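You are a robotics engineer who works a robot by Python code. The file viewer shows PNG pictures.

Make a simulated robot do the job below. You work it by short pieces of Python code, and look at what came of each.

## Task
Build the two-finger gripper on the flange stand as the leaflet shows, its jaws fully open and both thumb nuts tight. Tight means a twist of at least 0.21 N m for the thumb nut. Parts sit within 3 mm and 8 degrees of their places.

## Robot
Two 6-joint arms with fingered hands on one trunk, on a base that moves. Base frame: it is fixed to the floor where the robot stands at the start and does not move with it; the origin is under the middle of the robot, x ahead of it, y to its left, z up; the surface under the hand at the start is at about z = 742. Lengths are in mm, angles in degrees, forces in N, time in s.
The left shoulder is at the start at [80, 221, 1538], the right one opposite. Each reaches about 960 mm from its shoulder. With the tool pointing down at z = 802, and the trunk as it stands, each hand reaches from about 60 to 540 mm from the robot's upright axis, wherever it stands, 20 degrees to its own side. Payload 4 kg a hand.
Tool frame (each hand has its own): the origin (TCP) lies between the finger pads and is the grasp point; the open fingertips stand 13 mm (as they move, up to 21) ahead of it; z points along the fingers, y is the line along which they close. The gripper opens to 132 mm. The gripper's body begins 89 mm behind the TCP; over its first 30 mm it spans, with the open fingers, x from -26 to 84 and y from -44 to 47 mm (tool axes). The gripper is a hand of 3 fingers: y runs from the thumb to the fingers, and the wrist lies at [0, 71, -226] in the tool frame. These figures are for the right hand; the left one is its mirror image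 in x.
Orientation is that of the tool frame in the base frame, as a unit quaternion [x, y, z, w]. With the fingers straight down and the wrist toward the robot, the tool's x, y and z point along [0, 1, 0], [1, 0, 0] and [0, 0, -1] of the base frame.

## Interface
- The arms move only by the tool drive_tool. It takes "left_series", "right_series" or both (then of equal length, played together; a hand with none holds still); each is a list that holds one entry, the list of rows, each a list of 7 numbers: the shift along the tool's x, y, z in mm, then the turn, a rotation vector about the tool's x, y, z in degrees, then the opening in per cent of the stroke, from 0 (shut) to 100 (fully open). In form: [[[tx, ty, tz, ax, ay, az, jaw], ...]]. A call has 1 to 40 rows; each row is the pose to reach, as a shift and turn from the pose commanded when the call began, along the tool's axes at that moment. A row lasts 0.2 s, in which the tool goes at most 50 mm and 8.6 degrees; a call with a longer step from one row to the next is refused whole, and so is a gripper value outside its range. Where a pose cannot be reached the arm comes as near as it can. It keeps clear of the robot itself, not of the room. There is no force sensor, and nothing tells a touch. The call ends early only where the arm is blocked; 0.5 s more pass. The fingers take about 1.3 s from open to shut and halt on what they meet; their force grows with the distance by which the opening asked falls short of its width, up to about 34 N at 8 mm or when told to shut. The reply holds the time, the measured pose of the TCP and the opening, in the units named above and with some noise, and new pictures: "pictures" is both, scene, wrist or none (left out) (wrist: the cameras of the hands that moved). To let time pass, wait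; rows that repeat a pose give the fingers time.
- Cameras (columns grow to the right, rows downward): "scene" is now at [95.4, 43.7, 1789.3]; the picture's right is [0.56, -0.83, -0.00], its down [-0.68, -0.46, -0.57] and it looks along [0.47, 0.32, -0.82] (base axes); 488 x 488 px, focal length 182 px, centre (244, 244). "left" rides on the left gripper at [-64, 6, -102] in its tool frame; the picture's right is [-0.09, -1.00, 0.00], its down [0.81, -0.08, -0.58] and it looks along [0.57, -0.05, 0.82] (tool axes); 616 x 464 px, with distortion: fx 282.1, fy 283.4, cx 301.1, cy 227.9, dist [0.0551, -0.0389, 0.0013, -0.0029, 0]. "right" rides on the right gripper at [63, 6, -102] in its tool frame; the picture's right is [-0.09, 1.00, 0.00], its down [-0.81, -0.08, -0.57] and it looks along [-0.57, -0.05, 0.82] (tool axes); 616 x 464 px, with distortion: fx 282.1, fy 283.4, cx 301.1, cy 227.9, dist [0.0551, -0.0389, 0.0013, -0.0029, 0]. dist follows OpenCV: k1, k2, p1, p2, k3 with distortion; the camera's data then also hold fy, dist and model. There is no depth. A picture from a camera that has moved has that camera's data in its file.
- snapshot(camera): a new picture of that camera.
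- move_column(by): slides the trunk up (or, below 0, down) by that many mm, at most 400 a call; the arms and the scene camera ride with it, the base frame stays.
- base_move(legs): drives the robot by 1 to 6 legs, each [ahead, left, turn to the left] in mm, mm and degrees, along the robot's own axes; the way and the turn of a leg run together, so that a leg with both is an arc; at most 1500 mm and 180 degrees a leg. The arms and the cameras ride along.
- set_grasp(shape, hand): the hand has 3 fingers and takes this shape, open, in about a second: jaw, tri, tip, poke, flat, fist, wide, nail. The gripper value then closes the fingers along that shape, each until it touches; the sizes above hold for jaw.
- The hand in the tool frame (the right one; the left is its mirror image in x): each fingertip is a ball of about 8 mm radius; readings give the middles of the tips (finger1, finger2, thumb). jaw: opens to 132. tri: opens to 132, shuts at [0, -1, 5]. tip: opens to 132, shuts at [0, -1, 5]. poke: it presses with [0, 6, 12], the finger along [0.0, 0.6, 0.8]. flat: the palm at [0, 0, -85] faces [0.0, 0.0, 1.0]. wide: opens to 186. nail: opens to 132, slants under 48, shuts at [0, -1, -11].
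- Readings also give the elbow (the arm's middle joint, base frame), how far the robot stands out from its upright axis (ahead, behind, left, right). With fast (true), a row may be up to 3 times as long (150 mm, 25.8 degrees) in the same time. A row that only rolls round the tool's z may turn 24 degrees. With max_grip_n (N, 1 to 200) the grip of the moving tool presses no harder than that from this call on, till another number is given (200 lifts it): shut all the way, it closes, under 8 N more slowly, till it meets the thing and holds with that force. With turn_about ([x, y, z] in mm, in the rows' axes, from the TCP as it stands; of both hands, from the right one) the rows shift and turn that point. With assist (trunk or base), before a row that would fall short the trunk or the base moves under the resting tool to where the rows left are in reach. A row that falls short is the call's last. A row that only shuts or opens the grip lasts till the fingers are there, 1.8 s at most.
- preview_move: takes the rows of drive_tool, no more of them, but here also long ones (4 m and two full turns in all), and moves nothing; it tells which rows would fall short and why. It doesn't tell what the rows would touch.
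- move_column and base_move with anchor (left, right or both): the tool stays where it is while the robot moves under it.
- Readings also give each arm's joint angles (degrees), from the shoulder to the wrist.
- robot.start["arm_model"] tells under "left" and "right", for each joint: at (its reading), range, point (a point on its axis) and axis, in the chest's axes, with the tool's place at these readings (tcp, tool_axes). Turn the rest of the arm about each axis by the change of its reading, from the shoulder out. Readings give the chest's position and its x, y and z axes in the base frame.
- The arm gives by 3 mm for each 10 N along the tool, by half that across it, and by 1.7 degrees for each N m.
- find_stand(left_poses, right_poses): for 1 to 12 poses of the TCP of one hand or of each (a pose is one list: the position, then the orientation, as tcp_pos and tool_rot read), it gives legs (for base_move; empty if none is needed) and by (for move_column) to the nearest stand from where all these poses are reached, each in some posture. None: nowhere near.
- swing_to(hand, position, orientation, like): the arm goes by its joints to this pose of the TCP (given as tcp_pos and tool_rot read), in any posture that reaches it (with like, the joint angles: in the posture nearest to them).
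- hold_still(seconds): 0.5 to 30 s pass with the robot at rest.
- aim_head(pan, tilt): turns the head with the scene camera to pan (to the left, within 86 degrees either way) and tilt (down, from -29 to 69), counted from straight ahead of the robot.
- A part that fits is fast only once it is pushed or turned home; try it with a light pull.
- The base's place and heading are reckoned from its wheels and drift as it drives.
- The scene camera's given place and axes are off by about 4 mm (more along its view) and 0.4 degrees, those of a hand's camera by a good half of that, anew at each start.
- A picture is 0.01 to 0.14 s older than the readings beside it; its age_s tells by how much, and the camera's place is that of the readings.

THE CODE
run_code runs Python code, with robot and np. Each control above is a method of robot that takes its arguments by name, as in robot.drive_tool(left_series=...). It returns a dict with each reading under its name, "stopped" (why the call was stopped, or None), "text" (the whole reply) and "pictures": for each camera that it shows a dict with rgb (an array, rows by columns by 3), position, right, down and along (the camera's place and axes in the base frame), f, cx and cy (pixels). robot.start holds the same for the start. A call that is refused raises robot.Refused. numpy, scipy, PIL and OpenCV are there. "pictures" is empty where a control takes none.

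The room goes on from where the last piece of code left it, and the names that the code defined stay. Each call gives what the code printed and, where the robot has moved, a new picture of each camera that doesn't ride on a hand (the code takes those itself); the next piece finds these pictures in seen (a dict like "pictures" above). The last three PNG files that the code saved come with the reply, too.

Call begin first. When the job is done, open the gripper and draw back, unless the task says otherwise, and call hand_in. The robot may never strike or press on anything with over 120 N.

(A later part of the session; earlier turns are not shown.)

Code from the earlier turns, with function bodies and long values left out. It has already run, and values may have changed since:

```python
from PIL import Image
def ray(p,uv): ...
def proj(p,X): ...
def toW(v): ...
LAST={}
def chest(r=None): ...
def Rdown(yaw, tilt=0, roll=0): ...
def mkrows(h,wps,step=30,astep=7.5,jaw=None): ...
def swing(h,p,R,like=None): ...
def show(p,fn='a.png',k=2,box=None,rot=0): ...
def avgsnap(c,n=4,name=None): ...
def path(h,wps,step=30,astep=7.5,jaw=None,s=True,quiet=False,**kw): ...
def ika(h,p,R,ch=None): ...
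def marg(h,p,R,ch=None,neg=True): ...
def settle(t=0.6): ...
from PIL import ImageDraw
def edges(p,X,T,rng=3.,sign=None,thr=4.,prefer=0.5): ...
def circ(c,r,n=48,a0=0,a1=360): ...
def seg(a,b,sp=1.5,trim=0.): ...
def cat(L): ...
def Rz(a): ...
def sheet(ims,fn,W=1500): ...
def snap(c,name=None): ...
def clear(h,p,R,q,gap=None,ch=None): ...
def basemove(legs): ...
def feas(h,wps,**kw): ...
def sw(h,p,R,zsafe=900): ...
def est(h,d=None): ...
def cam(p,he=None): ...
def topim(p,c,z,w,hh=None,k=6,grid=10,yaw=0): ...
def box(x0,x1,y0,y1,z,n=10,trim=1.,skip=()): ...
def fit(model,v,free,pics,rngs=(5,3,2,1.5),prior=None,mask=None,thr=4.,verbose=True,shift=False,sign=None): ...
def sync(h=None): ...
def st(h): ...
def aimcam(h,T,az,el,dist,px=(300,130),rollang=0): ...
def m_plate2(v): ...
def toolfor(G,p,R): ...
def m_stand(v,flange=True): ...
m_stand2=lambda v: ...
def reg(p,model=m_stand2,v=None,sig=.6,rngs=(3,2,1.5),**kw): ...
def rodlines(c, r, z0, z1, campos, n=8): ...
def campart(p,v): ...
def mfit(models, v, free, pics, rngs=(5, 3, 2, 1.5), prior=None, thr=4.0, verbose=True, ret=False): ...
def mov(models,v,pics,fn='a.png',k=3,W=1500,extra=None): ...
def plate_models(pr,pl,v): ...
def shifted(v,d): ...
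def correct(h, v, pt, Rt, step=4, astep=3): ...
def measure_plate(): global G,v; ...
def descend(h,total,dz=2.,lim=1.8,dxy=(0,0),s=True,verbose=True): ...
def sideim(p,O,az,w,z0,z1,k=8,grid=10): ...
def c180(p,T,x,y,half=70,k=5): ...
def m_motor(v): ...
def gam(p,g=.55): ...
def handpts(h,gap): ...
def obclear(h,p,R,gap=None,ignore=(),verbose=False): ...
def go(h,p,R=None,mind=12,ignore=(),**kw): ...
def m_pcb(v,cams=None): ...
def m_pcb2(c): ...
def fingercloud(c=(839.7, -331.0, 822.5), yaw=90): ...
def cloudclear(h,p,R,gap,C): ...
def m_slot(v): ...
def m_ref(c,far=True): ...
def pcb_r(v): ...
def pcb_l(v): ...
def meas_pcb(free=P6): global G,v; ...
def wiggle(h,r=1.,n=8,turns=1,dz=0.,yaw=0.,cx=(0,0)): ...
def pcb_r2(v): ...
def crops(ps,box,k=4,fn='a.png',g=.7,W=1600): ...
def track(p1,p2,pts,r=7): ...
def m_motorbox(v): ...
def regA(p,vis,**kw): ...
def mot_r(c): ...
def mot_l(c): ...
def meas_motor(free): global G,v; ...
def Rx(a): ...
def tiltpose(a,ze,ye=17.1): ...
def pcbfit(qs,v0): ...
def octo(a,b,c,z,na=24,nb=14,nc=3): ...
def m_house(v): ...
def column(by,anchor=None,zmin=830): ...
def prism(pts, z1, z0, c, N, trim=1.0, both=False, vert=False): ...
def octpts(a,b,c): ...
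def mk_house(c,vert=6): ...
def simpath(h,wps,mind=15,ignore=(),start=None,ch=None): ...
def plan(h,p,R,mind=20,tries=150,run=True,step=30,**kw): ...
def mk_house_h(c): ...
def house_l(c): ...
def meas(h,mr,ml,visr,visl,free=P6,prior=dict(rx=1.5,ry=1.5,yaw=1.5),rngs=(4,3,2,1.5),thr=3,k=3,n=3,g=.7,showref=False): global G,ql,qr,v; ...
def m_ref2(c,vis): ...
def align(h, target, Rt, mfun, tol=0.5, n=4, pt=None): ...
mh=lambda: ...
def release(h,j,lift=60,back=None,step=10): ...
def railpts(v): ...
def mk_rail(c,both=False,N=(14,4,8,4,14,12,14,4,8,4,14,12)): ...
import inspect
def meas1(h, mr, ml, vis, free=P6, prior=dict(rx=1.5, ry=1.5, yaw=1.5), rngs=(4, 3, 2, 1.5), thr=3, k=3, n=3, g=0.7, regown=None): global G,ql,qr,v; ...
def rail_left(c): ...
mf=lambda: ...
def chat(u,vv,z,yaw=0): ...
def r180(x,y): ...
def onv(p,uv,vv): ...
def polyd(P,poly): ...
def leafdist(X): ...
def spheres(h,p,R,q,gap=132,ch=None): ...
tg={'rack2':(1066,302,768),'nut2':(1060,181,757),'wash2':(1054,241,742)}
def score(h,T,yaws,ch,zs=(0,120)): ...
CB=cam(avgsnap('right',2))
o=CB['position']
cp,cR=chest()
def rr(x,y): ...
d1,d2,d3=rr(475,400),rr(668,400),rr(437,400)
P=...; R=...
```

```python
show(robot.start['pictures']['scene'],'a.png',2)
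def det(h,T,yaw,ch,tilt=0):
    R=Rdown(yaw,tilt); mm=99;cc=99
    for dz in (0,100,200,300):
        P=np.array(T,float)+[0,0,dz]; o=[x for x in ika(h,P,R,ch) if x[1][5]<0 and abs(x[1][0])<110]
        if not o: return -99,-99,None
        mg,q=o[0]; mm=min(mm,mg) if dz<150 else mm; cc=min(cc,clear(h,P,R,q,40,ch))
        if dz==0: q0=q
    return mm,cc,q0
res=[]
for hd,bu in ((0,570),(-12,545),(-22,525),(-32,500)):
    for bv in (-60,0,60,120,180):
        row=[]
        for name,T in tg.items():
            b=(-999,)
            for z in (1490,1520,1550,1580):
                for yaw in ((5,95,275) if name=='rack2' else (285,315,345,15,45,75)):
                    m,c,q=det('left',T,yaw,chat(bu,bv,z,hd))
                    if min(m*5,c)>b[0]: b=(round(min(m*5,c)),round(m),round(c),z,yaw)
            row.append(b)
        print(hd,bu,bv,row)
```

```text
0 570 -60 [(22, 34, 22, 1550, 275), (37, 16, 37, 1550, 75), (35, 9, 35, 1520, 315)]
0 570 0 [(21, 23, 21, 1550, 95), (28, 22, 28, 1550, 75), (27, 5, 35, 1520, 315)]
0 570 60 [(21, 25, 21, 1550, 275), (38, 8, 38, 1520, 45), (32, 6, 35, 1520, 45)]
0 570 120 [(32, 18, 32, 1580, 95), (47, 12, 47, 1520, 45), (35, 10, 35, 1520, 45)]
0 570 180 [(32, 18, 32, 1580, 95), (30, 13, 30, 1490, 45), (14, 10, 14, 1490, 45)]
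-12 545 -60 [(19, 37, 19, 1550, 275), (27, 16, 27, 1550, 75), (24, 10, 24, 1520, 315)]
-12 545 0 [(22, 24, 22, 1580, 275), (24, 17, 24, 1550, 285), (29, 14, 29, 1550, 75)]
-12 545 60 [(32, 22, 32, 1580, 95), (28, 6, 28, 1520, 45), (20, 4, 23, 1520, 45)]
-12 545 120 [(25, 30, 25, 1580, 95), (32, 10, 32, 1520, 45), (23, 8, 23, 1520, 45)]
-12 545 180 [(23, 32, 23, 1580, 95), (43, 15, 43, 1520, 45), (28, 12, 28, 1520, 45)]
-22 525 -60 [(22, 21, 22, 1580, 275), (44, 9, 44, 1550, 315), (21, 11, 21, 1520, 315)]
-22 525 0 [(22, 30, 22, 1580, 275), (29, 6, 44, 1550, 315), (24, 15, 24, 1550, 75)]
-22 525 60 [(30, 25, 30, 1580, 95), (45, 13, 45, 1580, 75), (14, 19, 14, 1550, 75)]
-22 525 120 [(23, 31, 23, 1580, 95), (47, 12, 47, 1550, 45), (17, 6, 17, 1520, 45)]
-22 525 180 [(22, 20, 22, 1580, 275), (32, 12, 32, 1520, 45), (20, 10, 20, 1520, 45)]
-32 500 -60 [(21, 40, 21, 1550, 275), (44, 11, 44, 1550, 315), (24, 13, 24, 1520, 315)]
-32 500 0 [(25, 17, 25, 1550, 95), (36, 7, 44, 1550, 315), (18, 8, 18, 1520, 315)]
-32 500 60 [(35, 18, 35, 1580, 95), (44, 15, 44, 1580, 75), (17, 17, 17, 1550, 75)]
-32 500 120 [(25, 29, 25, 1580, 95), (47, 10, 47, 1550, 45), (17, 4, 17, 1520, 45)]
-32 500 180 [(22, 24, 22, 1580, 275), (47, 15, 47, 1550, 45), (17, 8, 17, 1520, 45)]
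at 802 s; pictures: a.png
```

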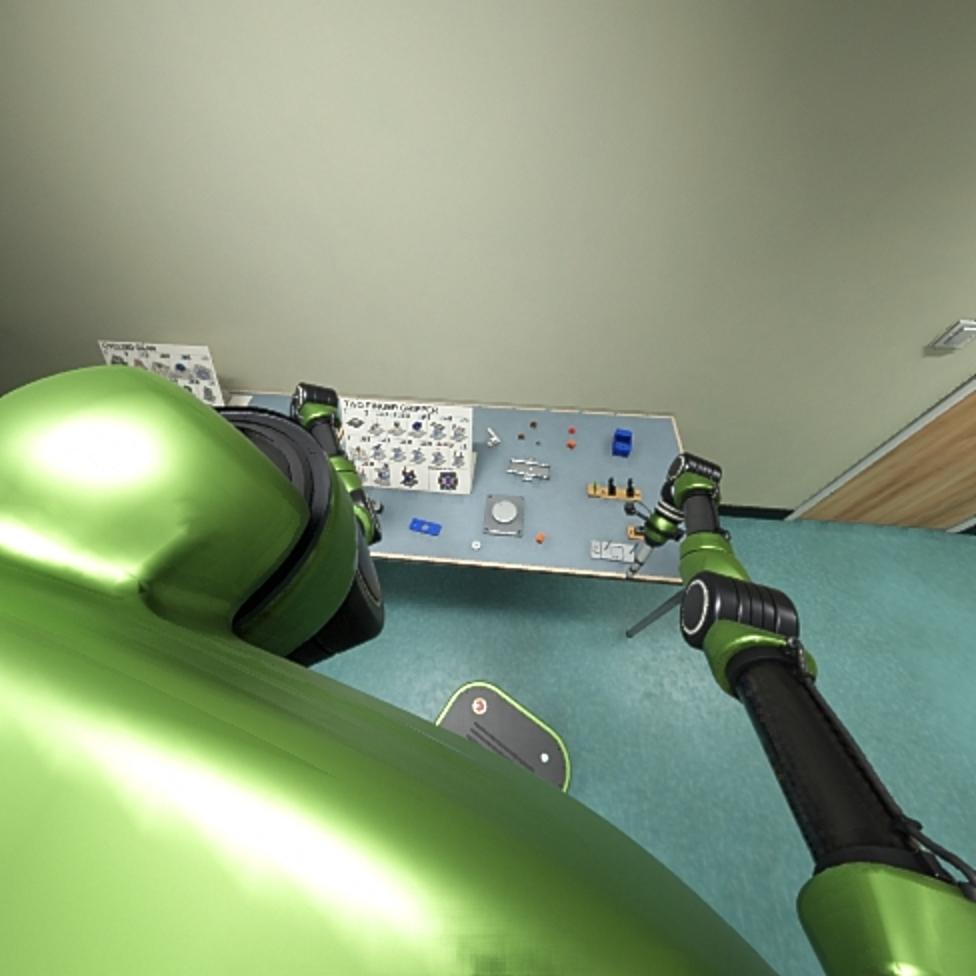

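```python
chF=chat(570,120,1520)
for name,yaw in (('wash2',45),('nut2',45)):
    for dz in (0,300): print(name,marg('left',np.array(tg[name])+[0,0,dz],Rdown(yaw),chF))
for dz in (0,300): print('rack2',marg('left',np.array(tg['rack2'])+[0,0,dz],Rdown(95),chat(570,120,1580)))
for yaw in (45,90,135): print(yaw,marg('left',[870,20,742],Rdown(yaw),chF),marg('left',[870,-45,757],Rdown(yaw),chF))
print(marg('left',[780,200,1100],Rdown(45)), marg('right',[700,-330,1000],Rdown(150)))
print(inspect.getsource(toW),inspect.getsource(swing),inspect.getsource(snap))
```

```text
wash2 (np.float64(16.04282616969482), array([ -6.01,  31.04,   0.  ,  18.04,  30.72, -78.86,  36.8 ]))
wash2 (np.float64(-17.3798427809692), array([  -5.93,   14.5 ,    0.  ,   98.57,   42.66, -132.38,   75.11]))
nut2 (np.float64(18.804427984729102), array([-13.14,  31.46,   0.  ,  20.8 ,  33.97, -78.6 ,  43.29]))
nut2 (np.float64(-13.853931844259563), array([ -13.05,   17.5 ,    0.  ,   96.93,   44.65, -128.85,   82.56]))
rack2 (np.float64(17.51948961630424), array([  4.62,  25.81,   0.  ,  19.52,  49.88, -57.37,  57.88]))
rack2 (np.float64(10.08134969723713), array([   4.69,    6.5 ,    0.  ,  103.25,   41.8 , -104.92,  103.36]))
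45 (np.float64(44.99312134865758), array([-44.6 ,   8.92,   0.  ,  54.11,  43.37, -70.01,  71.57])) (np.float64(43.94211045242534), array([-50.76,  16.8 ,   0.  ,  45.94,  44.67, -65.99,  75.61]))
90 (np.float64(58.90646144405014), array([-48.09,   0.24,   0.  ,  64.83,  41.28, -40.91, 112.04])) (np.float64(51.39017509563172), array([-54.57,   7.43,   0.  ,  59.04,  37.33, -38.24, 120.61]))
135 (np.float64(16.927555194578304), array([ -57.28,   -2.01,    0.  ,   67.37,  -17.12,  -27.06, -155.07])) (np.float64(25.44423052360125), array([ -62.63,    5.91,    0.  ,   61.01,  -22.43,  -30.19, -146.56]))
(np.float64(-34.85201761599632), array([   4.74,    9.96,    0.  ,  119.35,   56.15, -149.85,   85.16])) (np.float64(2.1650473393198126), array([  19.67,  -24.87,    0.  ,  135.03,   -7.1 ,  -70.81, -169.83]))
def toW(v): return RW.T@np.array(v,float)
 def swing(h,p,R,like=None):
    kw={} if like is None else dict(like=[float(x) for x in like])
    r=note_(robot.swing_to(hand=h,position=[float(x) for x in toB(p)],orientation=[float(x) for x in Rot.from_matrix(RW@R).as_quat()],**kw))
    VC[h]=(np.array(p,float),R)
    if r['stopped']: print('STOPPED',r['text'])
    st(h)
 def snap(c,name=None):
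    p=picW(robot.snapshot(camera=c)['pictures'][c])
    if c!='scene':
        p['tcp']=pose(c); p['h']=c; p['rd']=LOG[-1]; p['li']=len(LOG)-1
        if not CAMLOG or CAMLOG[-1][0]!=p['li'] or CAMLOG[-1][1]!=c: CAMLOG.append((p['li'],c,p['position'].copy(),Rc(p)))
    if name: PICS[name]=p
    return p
at 802 s; pictures: none, as the robot has not moved
```

```python
sw('right',[740,-300,990],Rdown(130),zsafe=860)
go('left',est('left')[0]+[-10,30,100])
plan('left',[690,330,1020],Rdown(250))
print(marg('left',[690,330,1020],Rdown(135)),marg('left',[740,250,1090],Rdown(135)))
```

```text
swing clearance 292 902
right p [ 740.38 -300.89  989.94] err [ 0.38 -0.89 -0.06] [ 0.06 -0.09 -0.12] gap 131.0 q [   6  -18    0  129  -27  -81 -138]
left p [674.83 182.43 946.42] err [ 0.45  1.09 -0.64] [-0.09 -0.05  0.01] gap 130.9 q [ -12  -36    0  132  -19  -59 -135]
left p [ 688.24  328.1  1021.44] err [-1.76 -1.9   1.44] [-0.51 -0.14  0.31] gap 130.9 q [  11  -21    0  137  -33  -92 -129]
(np.float64(8.853164272167618), array([  39.  ,  -16.01,    0.  ,  132.12,   41.73, -106.15,  111.81])) (np.float64(7.543779932140296), array([  18.13,   -9.25,    0.  ,  139.46,   36.64, -105.88,  135.06]))
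at 811 s; pictures: scene
```

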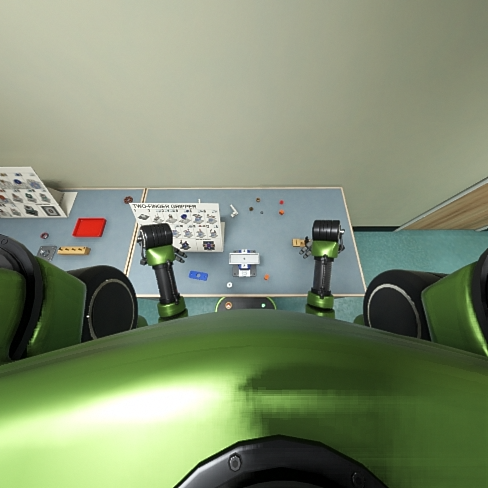

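```python
sw('left',[690,330,1020],Rdown(135),zsafe=900)
go('left',[725,230,1075],Rdown(135))
column(21)
def basechk(du,dv):
    cp,cR=chest(); out=[]
    for h in ('left','right'):
        p,R=est(h); q=np.array(LAST[h+'_joint angles'])
        out.append(min(min(clear(h,p+t*np.array([du,dv,0]),R,q,ch=(cp+t*np.array([du,dv,0]),cR)),obclear(h,p+t*np.array([du,dv,0]),R)[0]) for t in np.linspace(0,1,15)))
    return out
c=basechk(203,120); print(c)
if min(c)>40:
    basemove([[150,120,0],[53,0,0]]); print(chest()[0],LAST['stands out']); st('left'); st('right')
```

```text
swing clearance 124 987
left p [ 691.53  329.94 1019.78] err [ 1.53 -0.06 -0.22] [ 0.08 -0.03 -0.02] gap 130.9 q [  39  -16    0  133   42 -106  112]
left p [ 725.69  230.06 1074.96] err [ 0.69  0.06 -0.04] [0.15 0.11 0.09] gap 130.9 q [  14  -15    0  141   34 -101  135]
chest [ 364.88    0.57 1518.9 ] [-773.0, 67.0] epoch 7
left p [ 725.71  230.78 1096.95] err [0. 0. 0.] [-0.  0.  0.] gap 130.9 q [  15  -14    0  142   34 -102  136]
right p [ 740.52 -299.85 1011.06] err [0. 0. 0.] [-0. -0.  0.] gap 131.0 q [   5  -18    0  129  -27  -81 -138]
[np.float64(73.88011881193827), np.float64(173.1310423975856)]
base None [571.66 119.17   0.  ] 27.7
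[ 572.57  119.82 1518.8 ] [441.0, 290.0, 337.0, 372.0]
left p [ 933.27  350.76 1096.45] err [0. 0. 0.] [-0. -0.  0.] gap 130.9 q [  15  -14    0  142   34 -102  136]
right p [ 947.54 -179.88 1010.56] err [0. 0. 0.] [-0.  0.  0.] gap 131.0 q [   5  -18    0  129  -27  -81 -138]
at 824 s; pictures: scene
```

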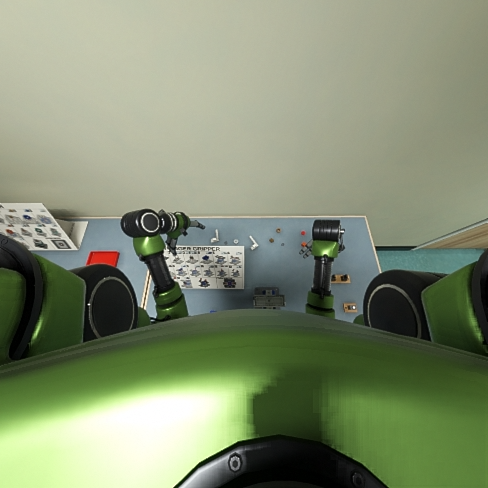

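```python
for az in (250,258,266,275):
  for el in (15,25):
    P,R=aimcam('right',[1054,230,800],az,el,380,(300,200)); m,q=marg('right',P,R); print(az,el,P.round(),round(m),None if q is None else q.round(),feas('right',[(P,R)]))
```

```text
250 15 [968.  -5. 872.] 1 [ 10. -23.   0.  97.  54. -35. 171.] -98
250 25 [973.  10. 915.] 15 [  -2.  -24.    0.  110.   20.  -38. -157.] 15.032115020095546
258 15 [1001.  -15.  872.] 8 [ 13. -15.   0.  91.  56. -45. 164.] -98
258 25 [1005.    1.  915.] -1 [   3.  -17.    0.  105.   31.  -46. -173.] -1.3564185893595777
266 15 [1036.  -20.  872.] 14 [ 14.  -6.   0.  83.  58. -52. 158.] -98
266 25 [1037.   -3.  915.] -4 [  5.  -9.   0.  98.  38. -53. 176.] -98
275 15 [1075.  -20.  872.] 20 [ 13.   4.   0.  72.  59. -59. 152.] -98
275 25 [1074.   -3.  915.] 5 [  6.  -0.   0.  89.  43. -59. 167.] -98
at 824 s; pictures: scene
```

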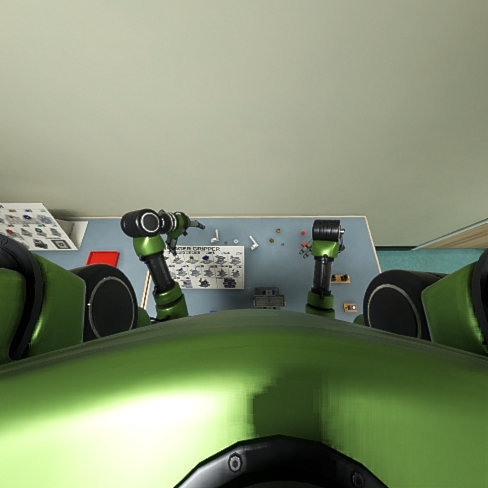

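```python
def searchview(h,T,azs,els,dists,rolls=(0,),pxs=((300,230),),n=6,mind=25):
    q0=np.array(LAST[h+'_joint angles']); out=[]
    for az in azs:
      for el in els:
        for d in dists:
          for ro in rolls:
            for px in pxs:
                P,R=aimcam(h,T,az,el,d,px,ro); o=ika(h,P,R)
                if not o: continue
                mg,q=min(o,key=lambda x:np.abs(x[1]-q0).max())
                if mg>4 and abs(q[5])>12 and obclear(h,P,R)[0]>mind and clear(h,P,R,q)>mind and np.abs(q-q0).max()<150: out.append((round(mg),(az,el,d,ro,px),P,R,q))
    out.sort(key=lambda x:-x[0])
    for x in out[:n]: print(x[0],x[1],x[2].round(),x[4].round())
    return out
o=searchview('right',[1020,230,860],(255,262,268),(8,15,22),(560,),(-40,-20,0,20,40),((300,230),(300,150),(300,300)),n=10)
```

```text
13 (255, 22, 560, 40, (300, 150)) [ 932. -165. 1043.] [  42.   -7.    0.  116.   34. -102. -154.]
13 (262, 22, 560, 40, (300, 150)) [ 981. -172. 1043.] [  36.    2.    0.  106.   35. -102. -156.]
13 (268, 22, 560, 40, (300, 150)) [1023. -174. 1043.] [  32.    9.    0.   97.   35. -102. -158.]
10 (255, 22, 560, 40, (300, 230)) [ 908. -165. 1021.] [  35.   -7.    0.  117.   23. -105. -161.]
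9 (255, 15, 560, 40, (300, 150)) [ 927. -183.  993.] [  48.   -6.    0.  102.   40.  -98. -163.]
8 (262, 15, 560, 40, (300, 150)) [ 978. -191.  993.] [  41.    4.    0.   92.   40.  -98. -164.]
8 (262, 22, 560, 40, (300, 230)) [ 957. -176. 1021.] [  31.    2.    0.  107.   23. -106. -164.]
6 (268, 15, 560, 40, (300, 150)) [1022. -194.  993.] [  36.   12.    0.   82.   40.  -97. -166.]
5 (268, 22, 560, 40, (300, 230)) [ 999. -180. 1021.] [  27.    9.    0.   98.   23. -105. -167.]
at 824 s; pictures: none, as the robot has not moved
```

```python
P,R=aimcam('right',[1020,230,860],262,22,580,(300,150),40)
plan('right',P,R); settle(.6)
def leafpts():
    return np.concatenate([np.linspace(a,b,12) for a,b in (([786,130,743],[937,122,1004]),([937,122,1004],[942,560,1003]),([786,134,743],[976,128,743]),([976,128,743],[981,538,743]))])
def dots(p,X,k=2,rot=0,col=(255,0,0)):
    im=Image.fromarray(p['rgb']); im=im.resize((im.width*k,im.height*k),Image.BICUBIC); d=ImageDraw.Draw(im)
    for u,w in np.atleast_2d(proj(p,np.array(X,float))): d.ellipse([(u+.5)*k-2,(w+.5)*k-2,(u+.5)*k+1,(w+.5)*k+1],fill=col)
    return im.rotate(rot,expand=True) if rot else im
a=cam(avgsnap('right',2)); dots(a,np.r_[leafpts(),[[1028.9,72.7,768],[1066,302,768],[1060,181,751],[1054,241,744]]],rot=180).save('a.png')
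b=cam(avgsnap('left',2)); dots(b,np.r_[leafpts(),[[1028.9,72.7,768],[1066,302,768],[1060,181,751],[1054,241,744]]]).save('b.png')
```

```text
right p [ 977.   -191.11 1050.93] err [-0.98 -0.39  0.34] [0.12 0.07 0.05] gap 131.0 q [  39    3    0  106   35 -105 -157]
at 827 s; pictures: scene, a.png, b.png
```

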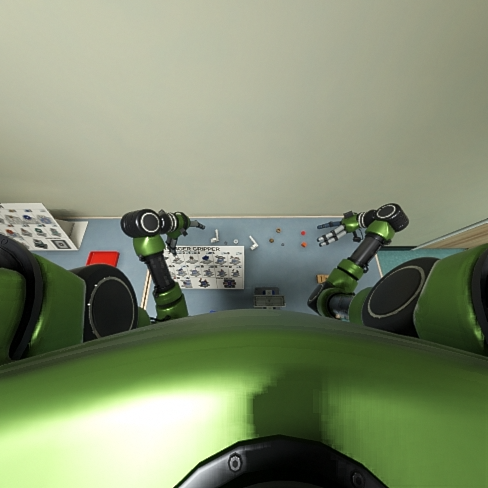

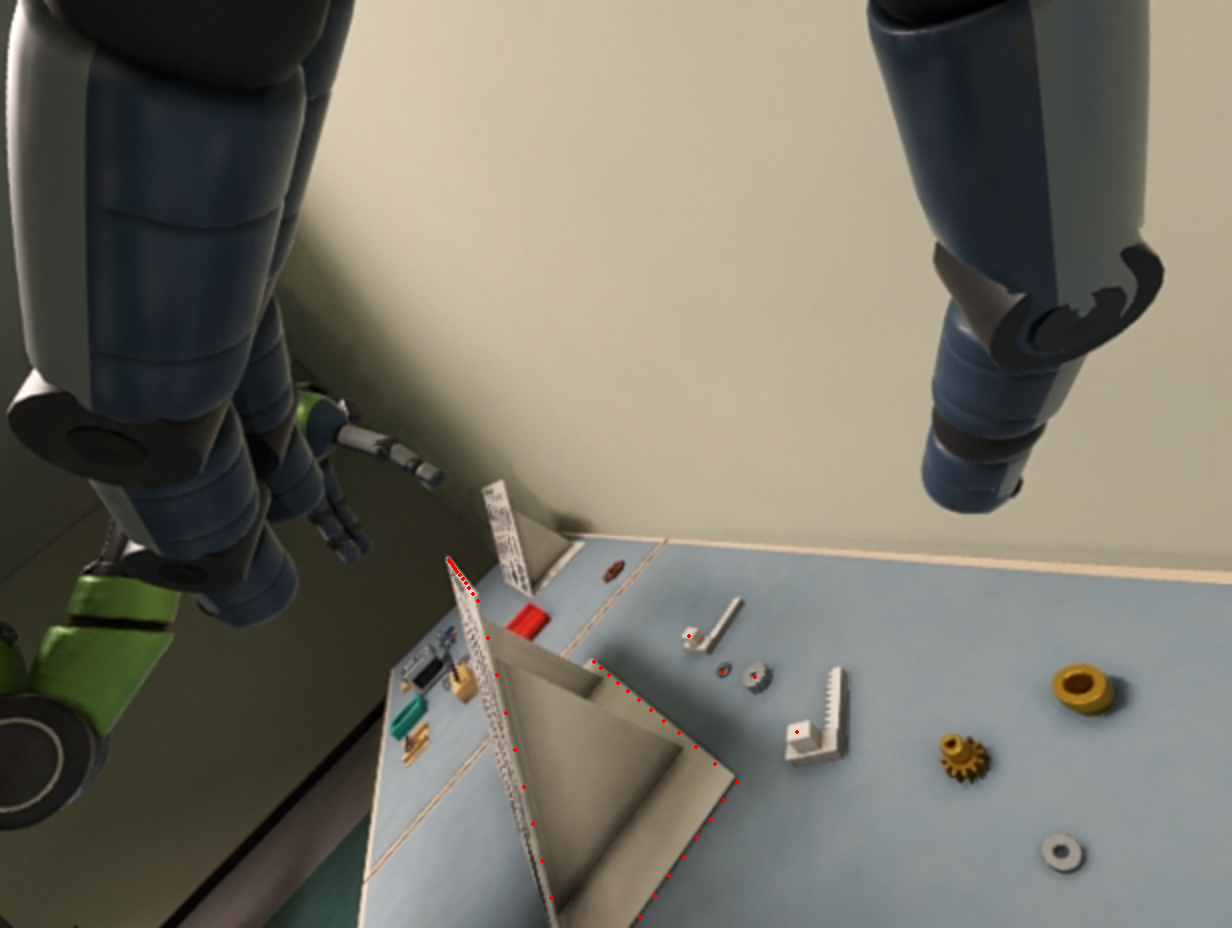

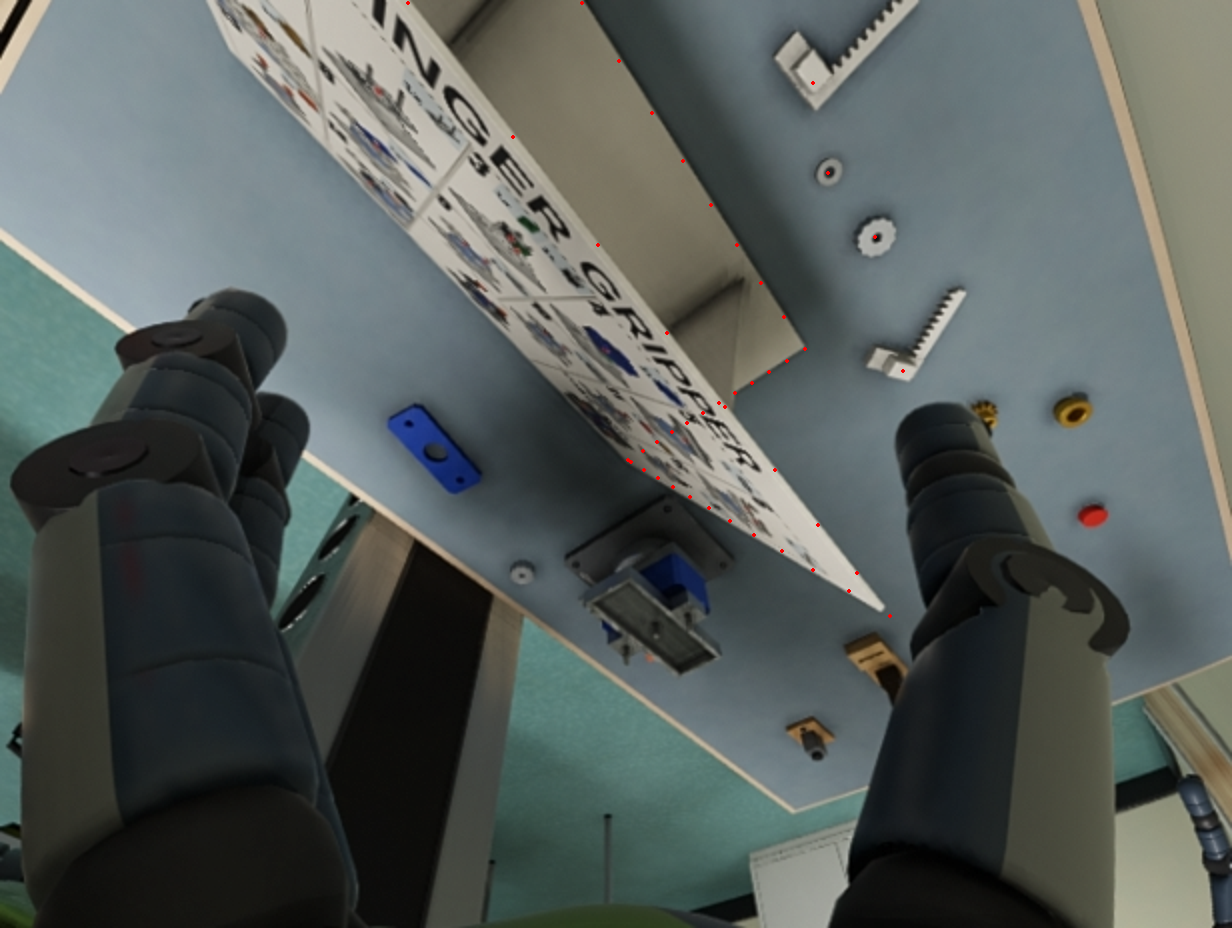

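```python
def prof(h,wps,gap=None,verbose=True,ignore=()):
    sync(h); q=np.array(LAST[h+'_joint angles']); rows=mkrows(h,wps,15,5); mm=cc=oc=999; s6=999
    for p,R,_ in rows:
        o=ika(h,p,R)
        if not o: print('out of reach at',p.round()); return -99
        mg,qq=min(o,key=lambda x:np.abs(x[1]-q).max())
        if np.abs(qq-q).max()>35: print('jump at',p.round(),q.round(),qq.round()); return -98
        q=qq; mm=min(mm,mg); c=clear(h,p,R,q,gap); cc=min(cc,c); oc=min(oc,obclear(h,p,R,gap,ignore=ignore)[0]); s6=min(s6,abs(q[5]))
    if verbose: print('margin',round(mm,1),'leaflet',round(cc),'obst',round(oc),'j6',round(s6),'q',q.round())
    return min(mm*4,cc)
w=[([1060,280,1070],Rdown(120)),([1060,240,960],Rdown(90)),([1056,215,850],Rdown(50))]
s_=prof('left',w)
if s_>25:
    path('left',w,step=20); settle(.6)
    b=cam(avgsnap('left',3)); FP=[b]; show(gam(b,.8),'b.png'); a=cam(snap('right')); show(a,'a.png',rot=180)
```

```text
margin 8.2 leaflet 58 obst 94 j6 97 q [  -9.   14.    0.   68.   34. -102.   60.]
left p [1056.25  213.74  850.51] err [ 0.25 -1.26  0.51] [-0.02 -0.21 -0.15] gap 130.9 q [  -9   13    0   70   34 -103   60]
at 833 s; pictures: scene, b.png, a.png
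```

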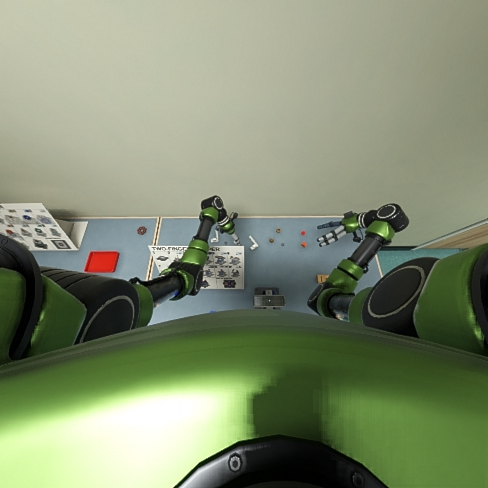

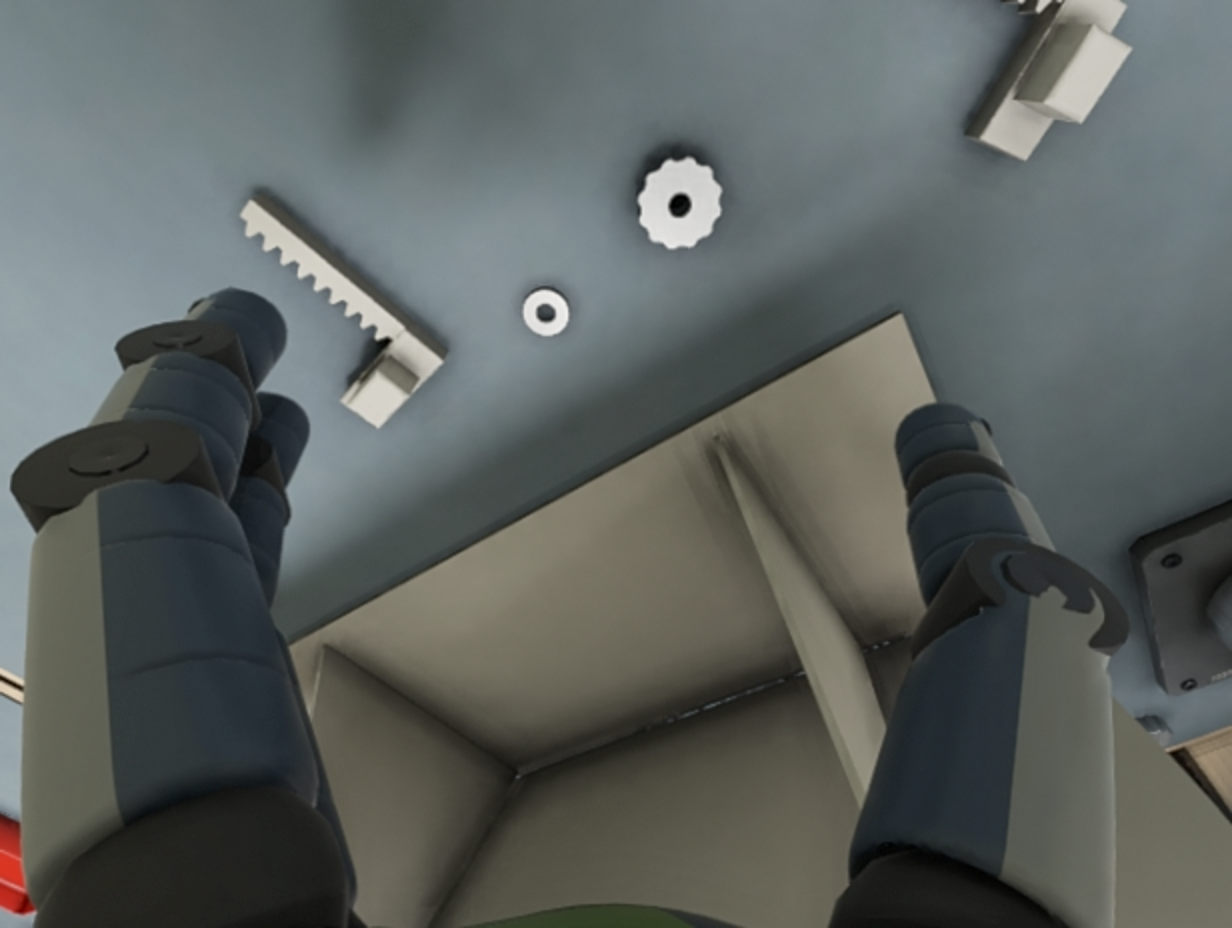

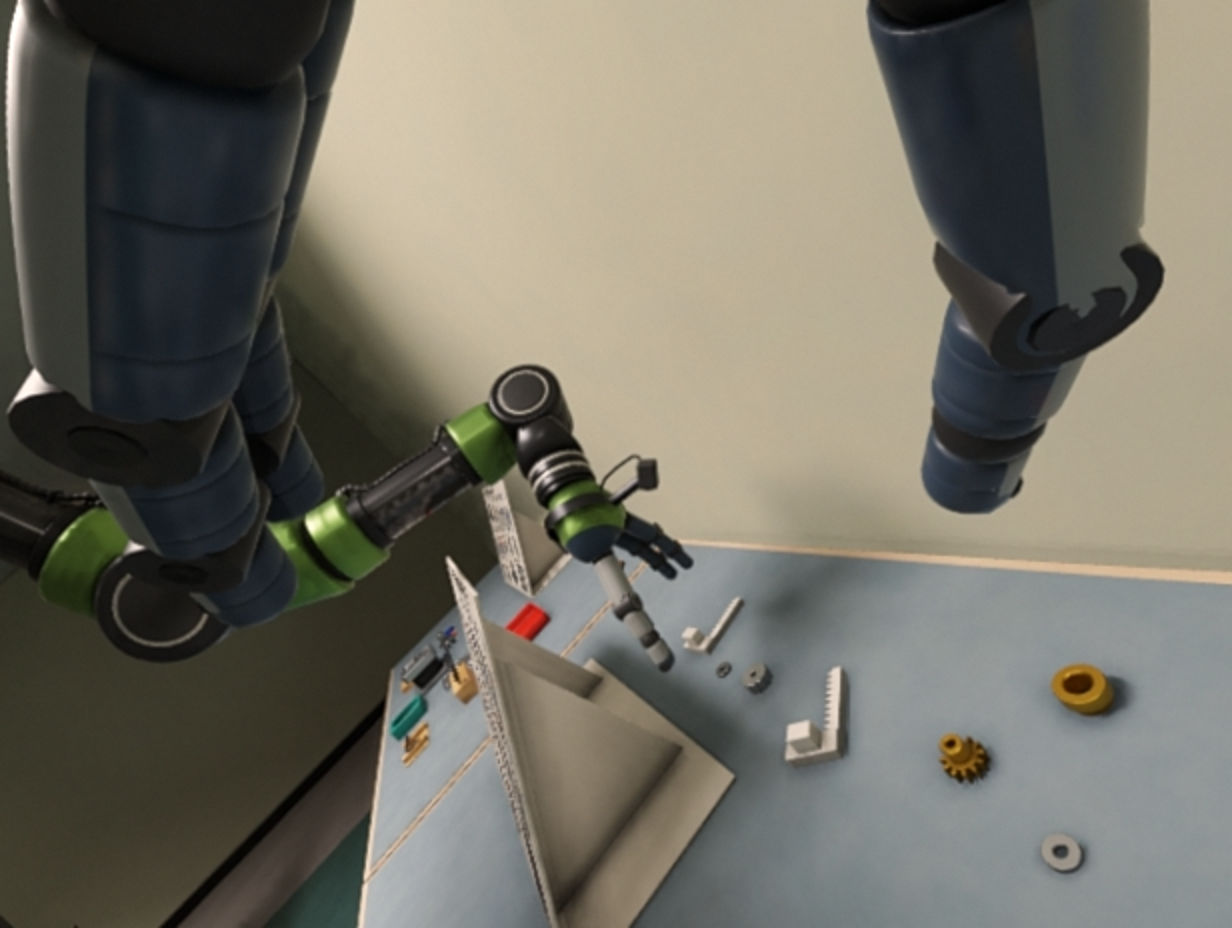

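```python
for P,yw in (([1060,170,810],45),([1060,235,800],45),([1085,300,830],40),([1075,290,860],85),([1056,225,840],60)):
    w=[(P,Rdown(yw))]
    if prof('left',w)>22:
        path('left',w,step=15,quiet=True); settle(.6); FP.append(cam(avgsnap('left',3)))
sheet([topim(gam(p,.9),(1058,212),745,50,25,k=7) for p in FP],'a.png',1420)
sheet([topim(gam(p,.9),(1090,310),750,35,55,k=5) for p in FP],'b.png',1500)
```

```text
margin 13.9 leaflet 47 obst 54 j6 94 q [-14.  20.   0.  52.  34. -94.  55.]
margin 17.9 leaflet 40 obst 44 j6 95 q [ -6.  18.   0.  52.  31. -97.  48.]
margin 8.8 leaflet 34 obst 48 j6 99 q [   1.   21.    0.   54.   25. -106.   39.]
margin 9.6 leaflet 39 obst 78 j6 91 q [  3.   9.   0.  76.  40. -91.  80.]
margin 17.8 leaflet 49 obst 84 j6 93 q [ -6.  12.   0.  69.  37. -97.  66.]
at 844 s; pictures: scene, a.png, b.png
```

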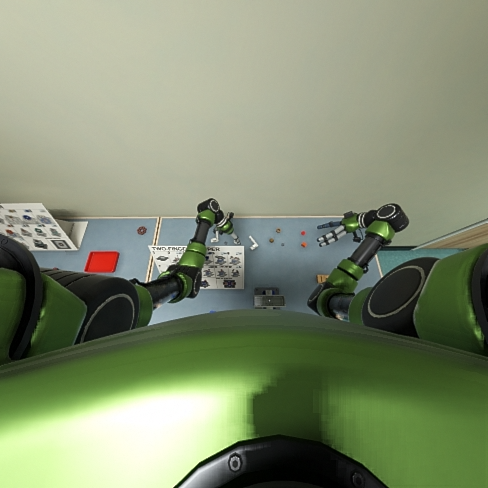

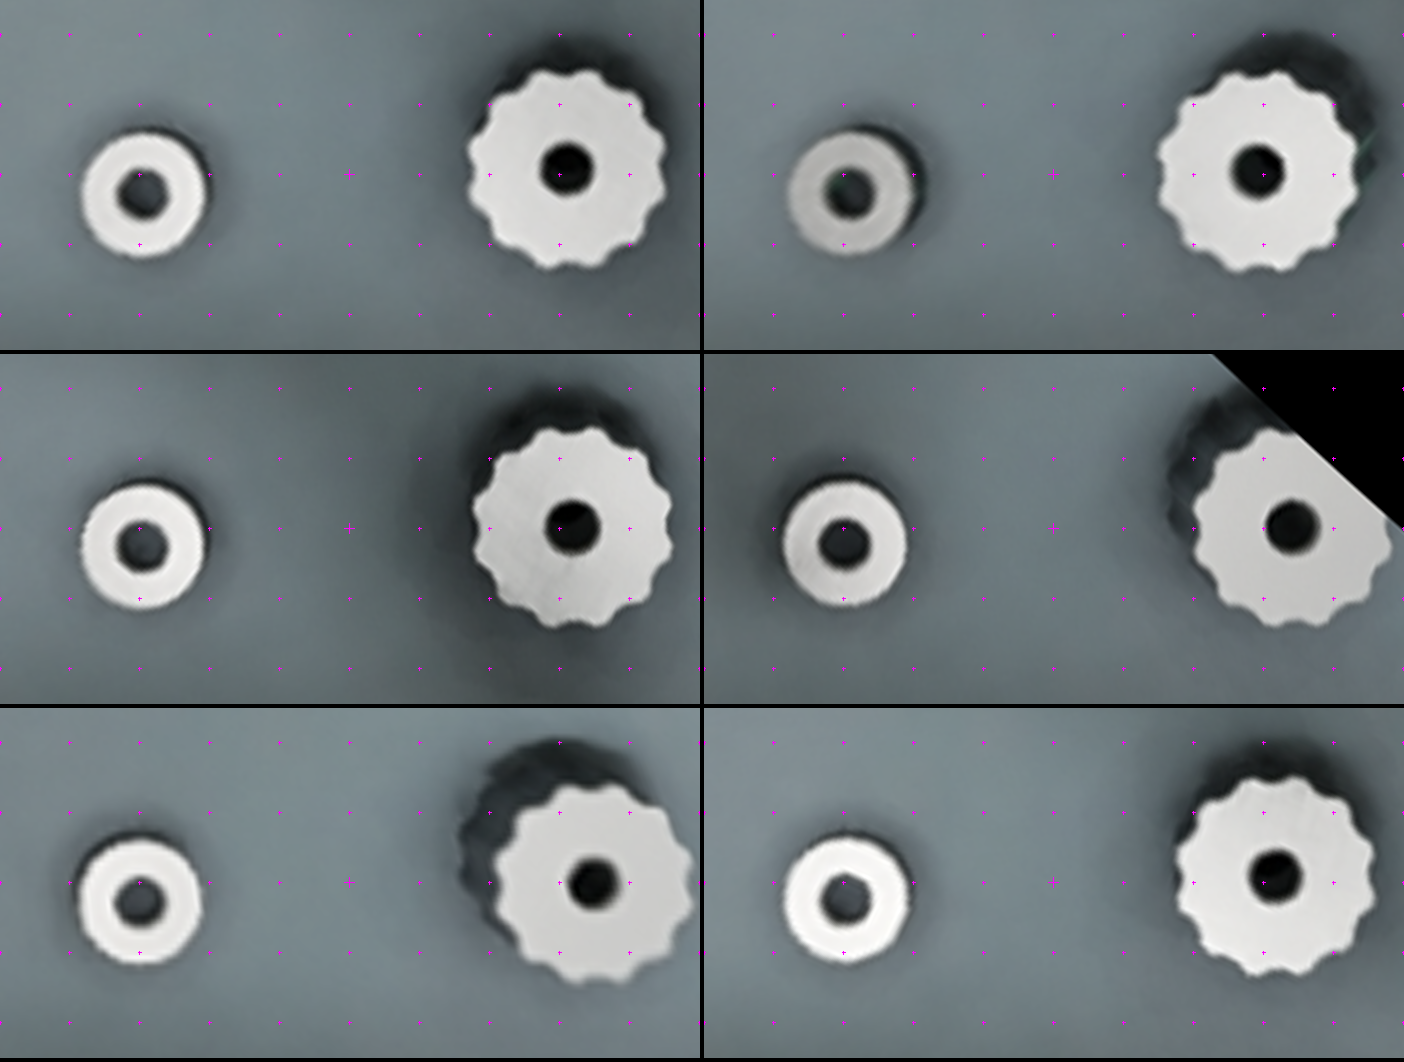

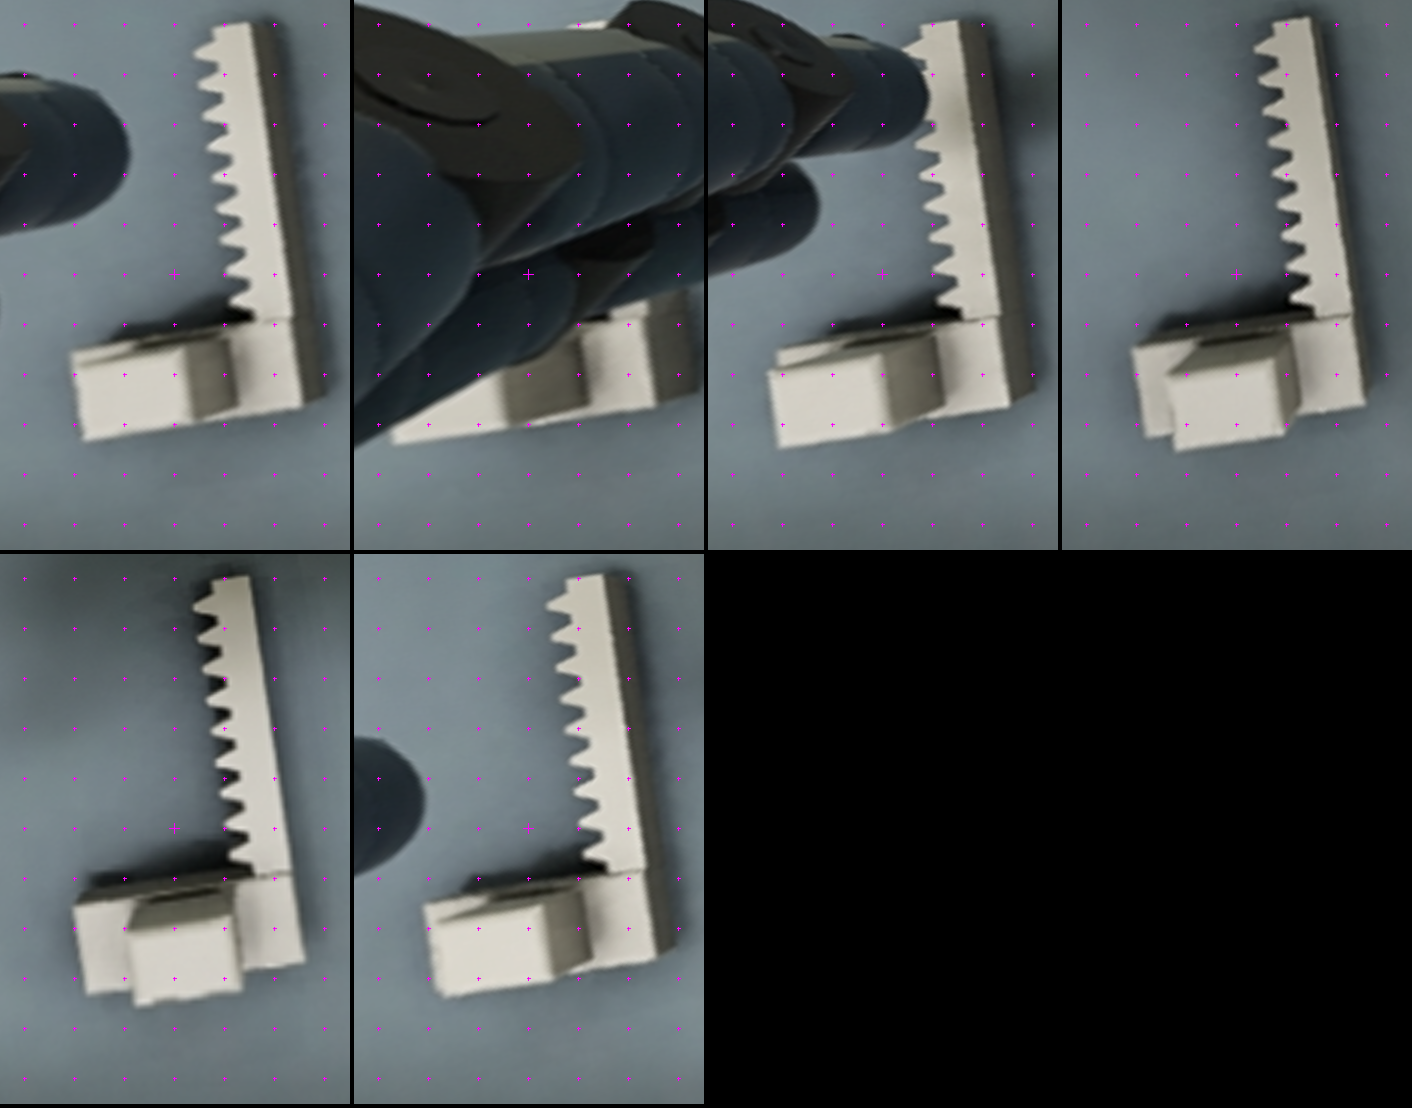

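```python
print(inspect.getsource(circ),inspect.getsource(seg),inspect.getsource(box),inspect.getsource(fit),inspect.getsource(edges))
def m_wash(v): return cat([circ([0,0,0],v['r'],28),circ([0,0,0],v['hr'],16)])
vw=dict(x=1055.2,y=241.6,z=745,yaw=0,rx=0,ry=0,r=8.8,hr=3.7)
vw=fit(m_wash,vw,['x','y','z','r','hr'],FP,rngs=(3,2,1.5))
def lobes(r,a,n=12,N=72,z=0):
    t=np.arange(N+1)*2*np.pi/N; rr=r+a*np.cos(n*t); X=np.c_[rr*np.cos(t),rr*np.sin(t),np.full(N+1,z)]
    return X
def m_nuth(v): return cat([circ([0,0,0],v['hr'],20)])
vn=dict(x=1058.3,y=181.2,z=752,yaw=0,rx=0,ry=0,hr=3.7)
vn=fit(m_nuth,vn,['x','y','z','hr'],FP,rngs=(4,3,2,1.5))
sheet([topim(gam(p,.6),(vn['x'],vn['y']),vn['z'],20,20,k=9,grid=5) for p in FP],'a.png',1200)
```

```text
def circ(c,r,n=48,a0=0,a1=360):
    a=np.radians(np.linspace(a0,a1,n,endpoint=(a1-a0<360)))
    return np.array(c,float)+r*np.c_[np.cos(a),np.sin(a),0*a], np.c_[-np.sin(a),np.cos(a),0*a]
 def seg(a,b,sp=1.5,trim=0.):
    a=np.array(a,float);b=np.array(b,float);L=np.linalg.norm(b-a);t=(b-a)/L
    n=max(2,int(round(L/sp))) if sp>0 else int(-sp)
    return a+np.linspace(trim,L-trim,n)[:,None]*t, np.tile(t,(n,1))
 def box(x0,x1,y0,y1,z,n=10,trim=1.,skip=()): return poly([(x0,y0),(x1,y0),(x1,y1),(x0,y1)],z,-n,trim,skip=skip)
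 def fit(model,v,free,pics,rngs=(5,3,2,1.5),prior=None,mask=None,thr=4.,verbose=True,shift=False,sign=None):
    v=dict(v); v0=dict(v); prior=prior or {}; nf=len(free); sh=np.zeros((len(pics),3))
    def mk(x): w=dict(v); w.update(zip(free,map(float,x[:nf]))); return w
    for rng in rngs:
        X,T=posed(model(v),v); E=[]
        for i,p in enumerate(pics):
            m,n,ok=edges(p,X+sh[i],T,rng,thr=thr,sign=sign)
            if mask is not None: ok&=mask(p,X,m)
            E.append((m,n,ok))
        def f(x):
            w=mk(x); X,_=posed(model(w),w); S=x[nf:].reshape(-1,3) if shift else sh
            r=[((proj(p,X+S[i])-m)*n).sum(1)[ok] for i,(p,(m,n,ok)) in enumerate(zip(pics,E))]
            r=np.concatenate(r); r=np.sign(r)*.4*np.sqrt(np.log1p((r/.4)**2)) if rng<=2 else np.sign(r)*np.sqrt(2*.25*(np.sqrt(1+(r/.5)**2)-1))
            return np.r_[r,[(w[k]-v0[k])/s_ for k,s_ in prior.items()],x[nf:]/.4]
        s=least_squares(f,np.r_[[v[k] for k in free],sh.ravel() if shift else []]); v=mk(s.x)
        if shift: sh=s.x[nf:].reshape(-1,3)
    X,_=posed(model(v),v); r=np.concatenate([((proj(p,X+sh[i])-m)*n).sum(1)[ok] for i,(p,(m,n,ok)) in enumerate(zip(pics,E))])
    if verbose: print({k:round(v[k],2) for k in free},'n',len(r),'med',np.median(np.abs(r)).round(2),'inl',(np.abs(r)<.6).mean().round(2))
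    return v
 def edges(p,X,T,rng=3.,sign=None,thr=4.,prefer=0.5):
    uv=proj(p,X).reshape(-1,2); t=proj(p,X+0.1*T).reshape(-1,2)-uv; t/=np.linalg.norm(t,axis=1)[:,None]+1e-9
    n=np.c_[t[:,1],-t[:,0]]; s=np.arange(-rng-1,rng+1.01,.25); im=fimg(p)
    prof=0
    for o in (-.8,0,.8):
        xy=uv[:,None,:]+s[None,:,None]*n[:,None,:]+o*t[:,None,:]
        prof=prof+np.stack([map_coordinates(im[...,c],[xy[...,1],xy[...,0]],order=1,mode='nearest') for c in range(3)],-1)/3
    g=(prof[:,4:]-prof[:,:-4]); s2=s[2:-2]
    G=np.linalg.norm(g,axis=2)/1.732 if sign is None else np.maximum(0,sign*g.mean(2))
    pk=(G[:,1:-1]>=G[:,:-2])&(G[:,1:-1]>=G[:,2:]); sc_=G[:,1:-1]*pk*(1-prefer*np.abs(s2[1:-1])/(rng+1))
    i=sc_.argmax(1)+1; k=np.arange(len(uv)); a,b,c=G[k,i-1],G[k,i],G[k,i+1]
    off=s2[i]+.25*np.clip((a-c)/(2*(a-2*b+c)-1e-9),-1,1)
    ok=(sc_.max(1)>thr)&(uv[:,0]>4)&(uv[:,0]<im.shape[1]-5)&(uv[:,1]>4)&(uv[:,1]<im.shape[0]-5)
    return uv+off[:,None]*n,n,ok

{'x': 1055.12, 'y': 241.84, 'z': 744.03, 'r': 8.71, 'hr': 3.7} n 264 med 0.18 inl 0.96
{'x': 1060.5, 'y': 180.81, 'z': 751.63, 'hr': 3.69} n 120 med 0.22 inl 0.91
at 844 s; pictures: a.png
```

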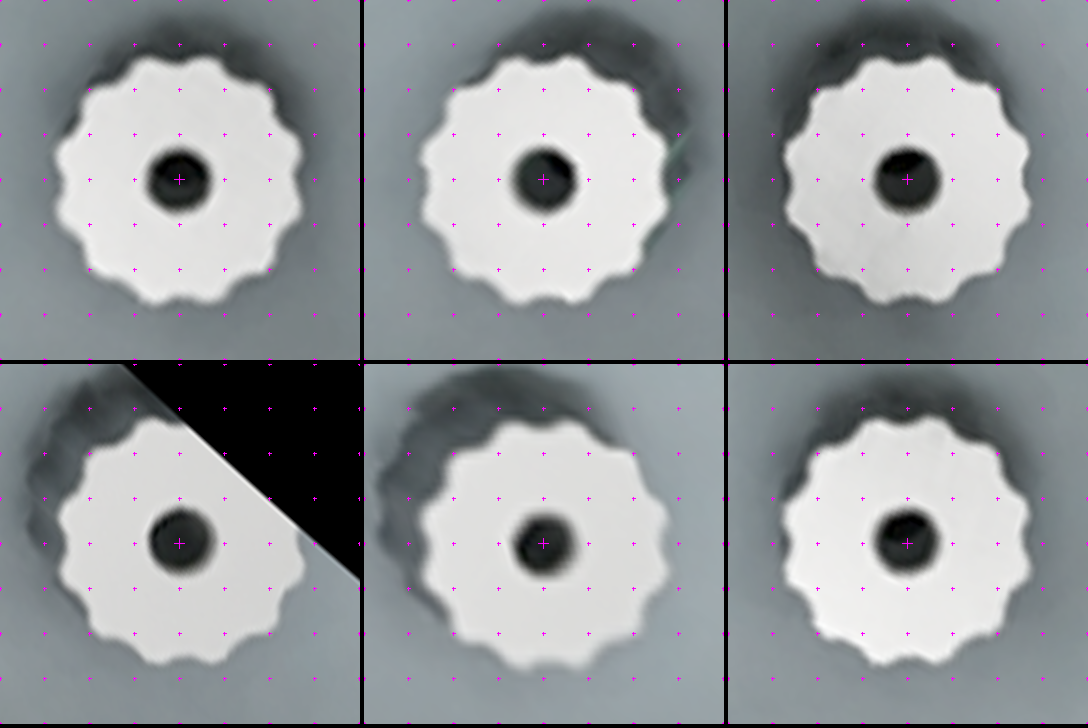

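```python
def mk_rack(c,teeth=False,lower=True,pegv=3):
    # origin: middle of the block's top; x along the bar; the bar lies on the -y side
    def m(v):
        bx,by,px,py,ph,L,H,bw,bz,po=[v[k] for k in ('bx','by','px','py','ph','L','H','bw','bz','po')]
        o=[box(po-px,po+px,-py,py,ph,7,1.2)]
        def hid(P):  # points hidden by the peg, with the nominal sizes
            t=np.linspace(0.02,1,30)[None,:,None]; Q=P[:,None,:]+(np.array(c)-P)[:,None,:]*t*(20/max(20,c[2]))
            return ((np.abs(Q[...,0])<8)&(np.abs(Q[...,1])<11)&(Q[...,2]<15.5)&(Q[...,2]>0)).any(1)
        def add(a,b,an,bn,n,trim=1.2):
            X,T=seg(a,b,-n,trim); k=~hid(seg(an,bn,-n,trim)[0]); o.append((X[k],T[k]))
        add([-bx,-by,0],[-bx,by,0],[-9,-22,0],[-9,22,0],14); add([-bx,by,0],[bx,by,0],[-9,22,0],[9,22,0],6)
        add([bx,by,0],[bx,-by+13,0],[9,22,0],[9,-9,0],10); add([-bx,-by,0],[bx,-by,0],[-9,-22,0],[9,-22,0],6)
        o.append(seg([bx,-by,bz],[L,-by,bz],-16,1.2)); o.append(seg([L,-by,bz],[L,-by+bw,bz],-4,1.2))
        if lower:
            if c[1]<-45: o.append(seg([-bx,-by,-H],[L,-by,-H],-16,1.5))
            if c[0]<-35: o.append(seg([-bx,-by,-H],[-bx,by,-H],-12,1.5))
            if c[1]>45: o.append(seg([-bx,by,-H],[bx,by,-H],-6,1.5))
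        if teeth:
            for i in range(9):
                x=v['t0']+i*v['tp']; y=-by+bw
                for s_ in (1,-1): o.append(seg([x+s_*v['tw'],y,bz],[x+s_*v['tt'],y+v['th'],bz],-2,1.2))
        return cat(o)
    return m
vk=dict(x=1072.4,y=307.5,z=750.3,yaw=7.5,rx=0,ry=0,bx=8.8,by=22,px=7,py=10,ph=14,L=68.5,H=9,bw=7.6,bz=-.4,po=0,t0=12.9,tp=6.283,tw=2.3,tt=.6,th=4.2)
PK=[FP[i] for i in (0,3,4,5)]
M=[mk_rack(campart(p,vk)) for p in PK]
vk=mfit(M,vk,['x','y','z','yaw','bx','by','L'],PK,rngs=(5,3,2),thr=3)
vk=mfit(M,vk,['ph','px','py','po'],PK,rngs=(6,4,3,2),thr=3)
M=[mk_rack(campart(p,vk),True) for p in PK]
vk=mfit(M,vk,['x','y','z','yaw','bx','by','L','ph','px','py','po','bz','H','t0','tp'],PK,rngs=(2,1.5,1.5),thr=3)
mov(M,vk,PK,k=6)
```

```text
{'x': 1069.18, 'y': 307.47, 'z': 750.29, 'yaw': 8.18, 'bx': 8.82, 'by': 22.26, 'L': 69.11} [(78, 0.43, 0.6), (87, 0.28, 0.75), (77, 0.33, 0.71), (83, 0.28, 0.71)]
{'ph': 15.37, 'px': 6.83, 'py': 10.03, 'po': 0.17} [(77, 0.32, 0.82), (87, 0.3, 0.77), (77, 0.3, 0.75), (84, 0.25, 0.77)]
{'x': 1069.49, 'y': 307.22, 'z': 750.9, 'yaw': 8.46, 'bx': 8.9, 'by': 22.08, 'L': 68.79, 'ph': 15.18, 'px': 6.82, 'py': 9.93, 'po': 0.01, 'bz': -1.51, 'H': 10.13, 't0': 13.83, 'tp': 6.28} [(114, 0.26, 0.88), (122, 0.42, 0.58), (113, 0.31, 0.83), (119, 0.24, 0.87)]
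at 844 s; pictures: none, as the robot has not moved
```

View /a.png

```text
The path /a.png does not exist. Please provide a valid path.
```

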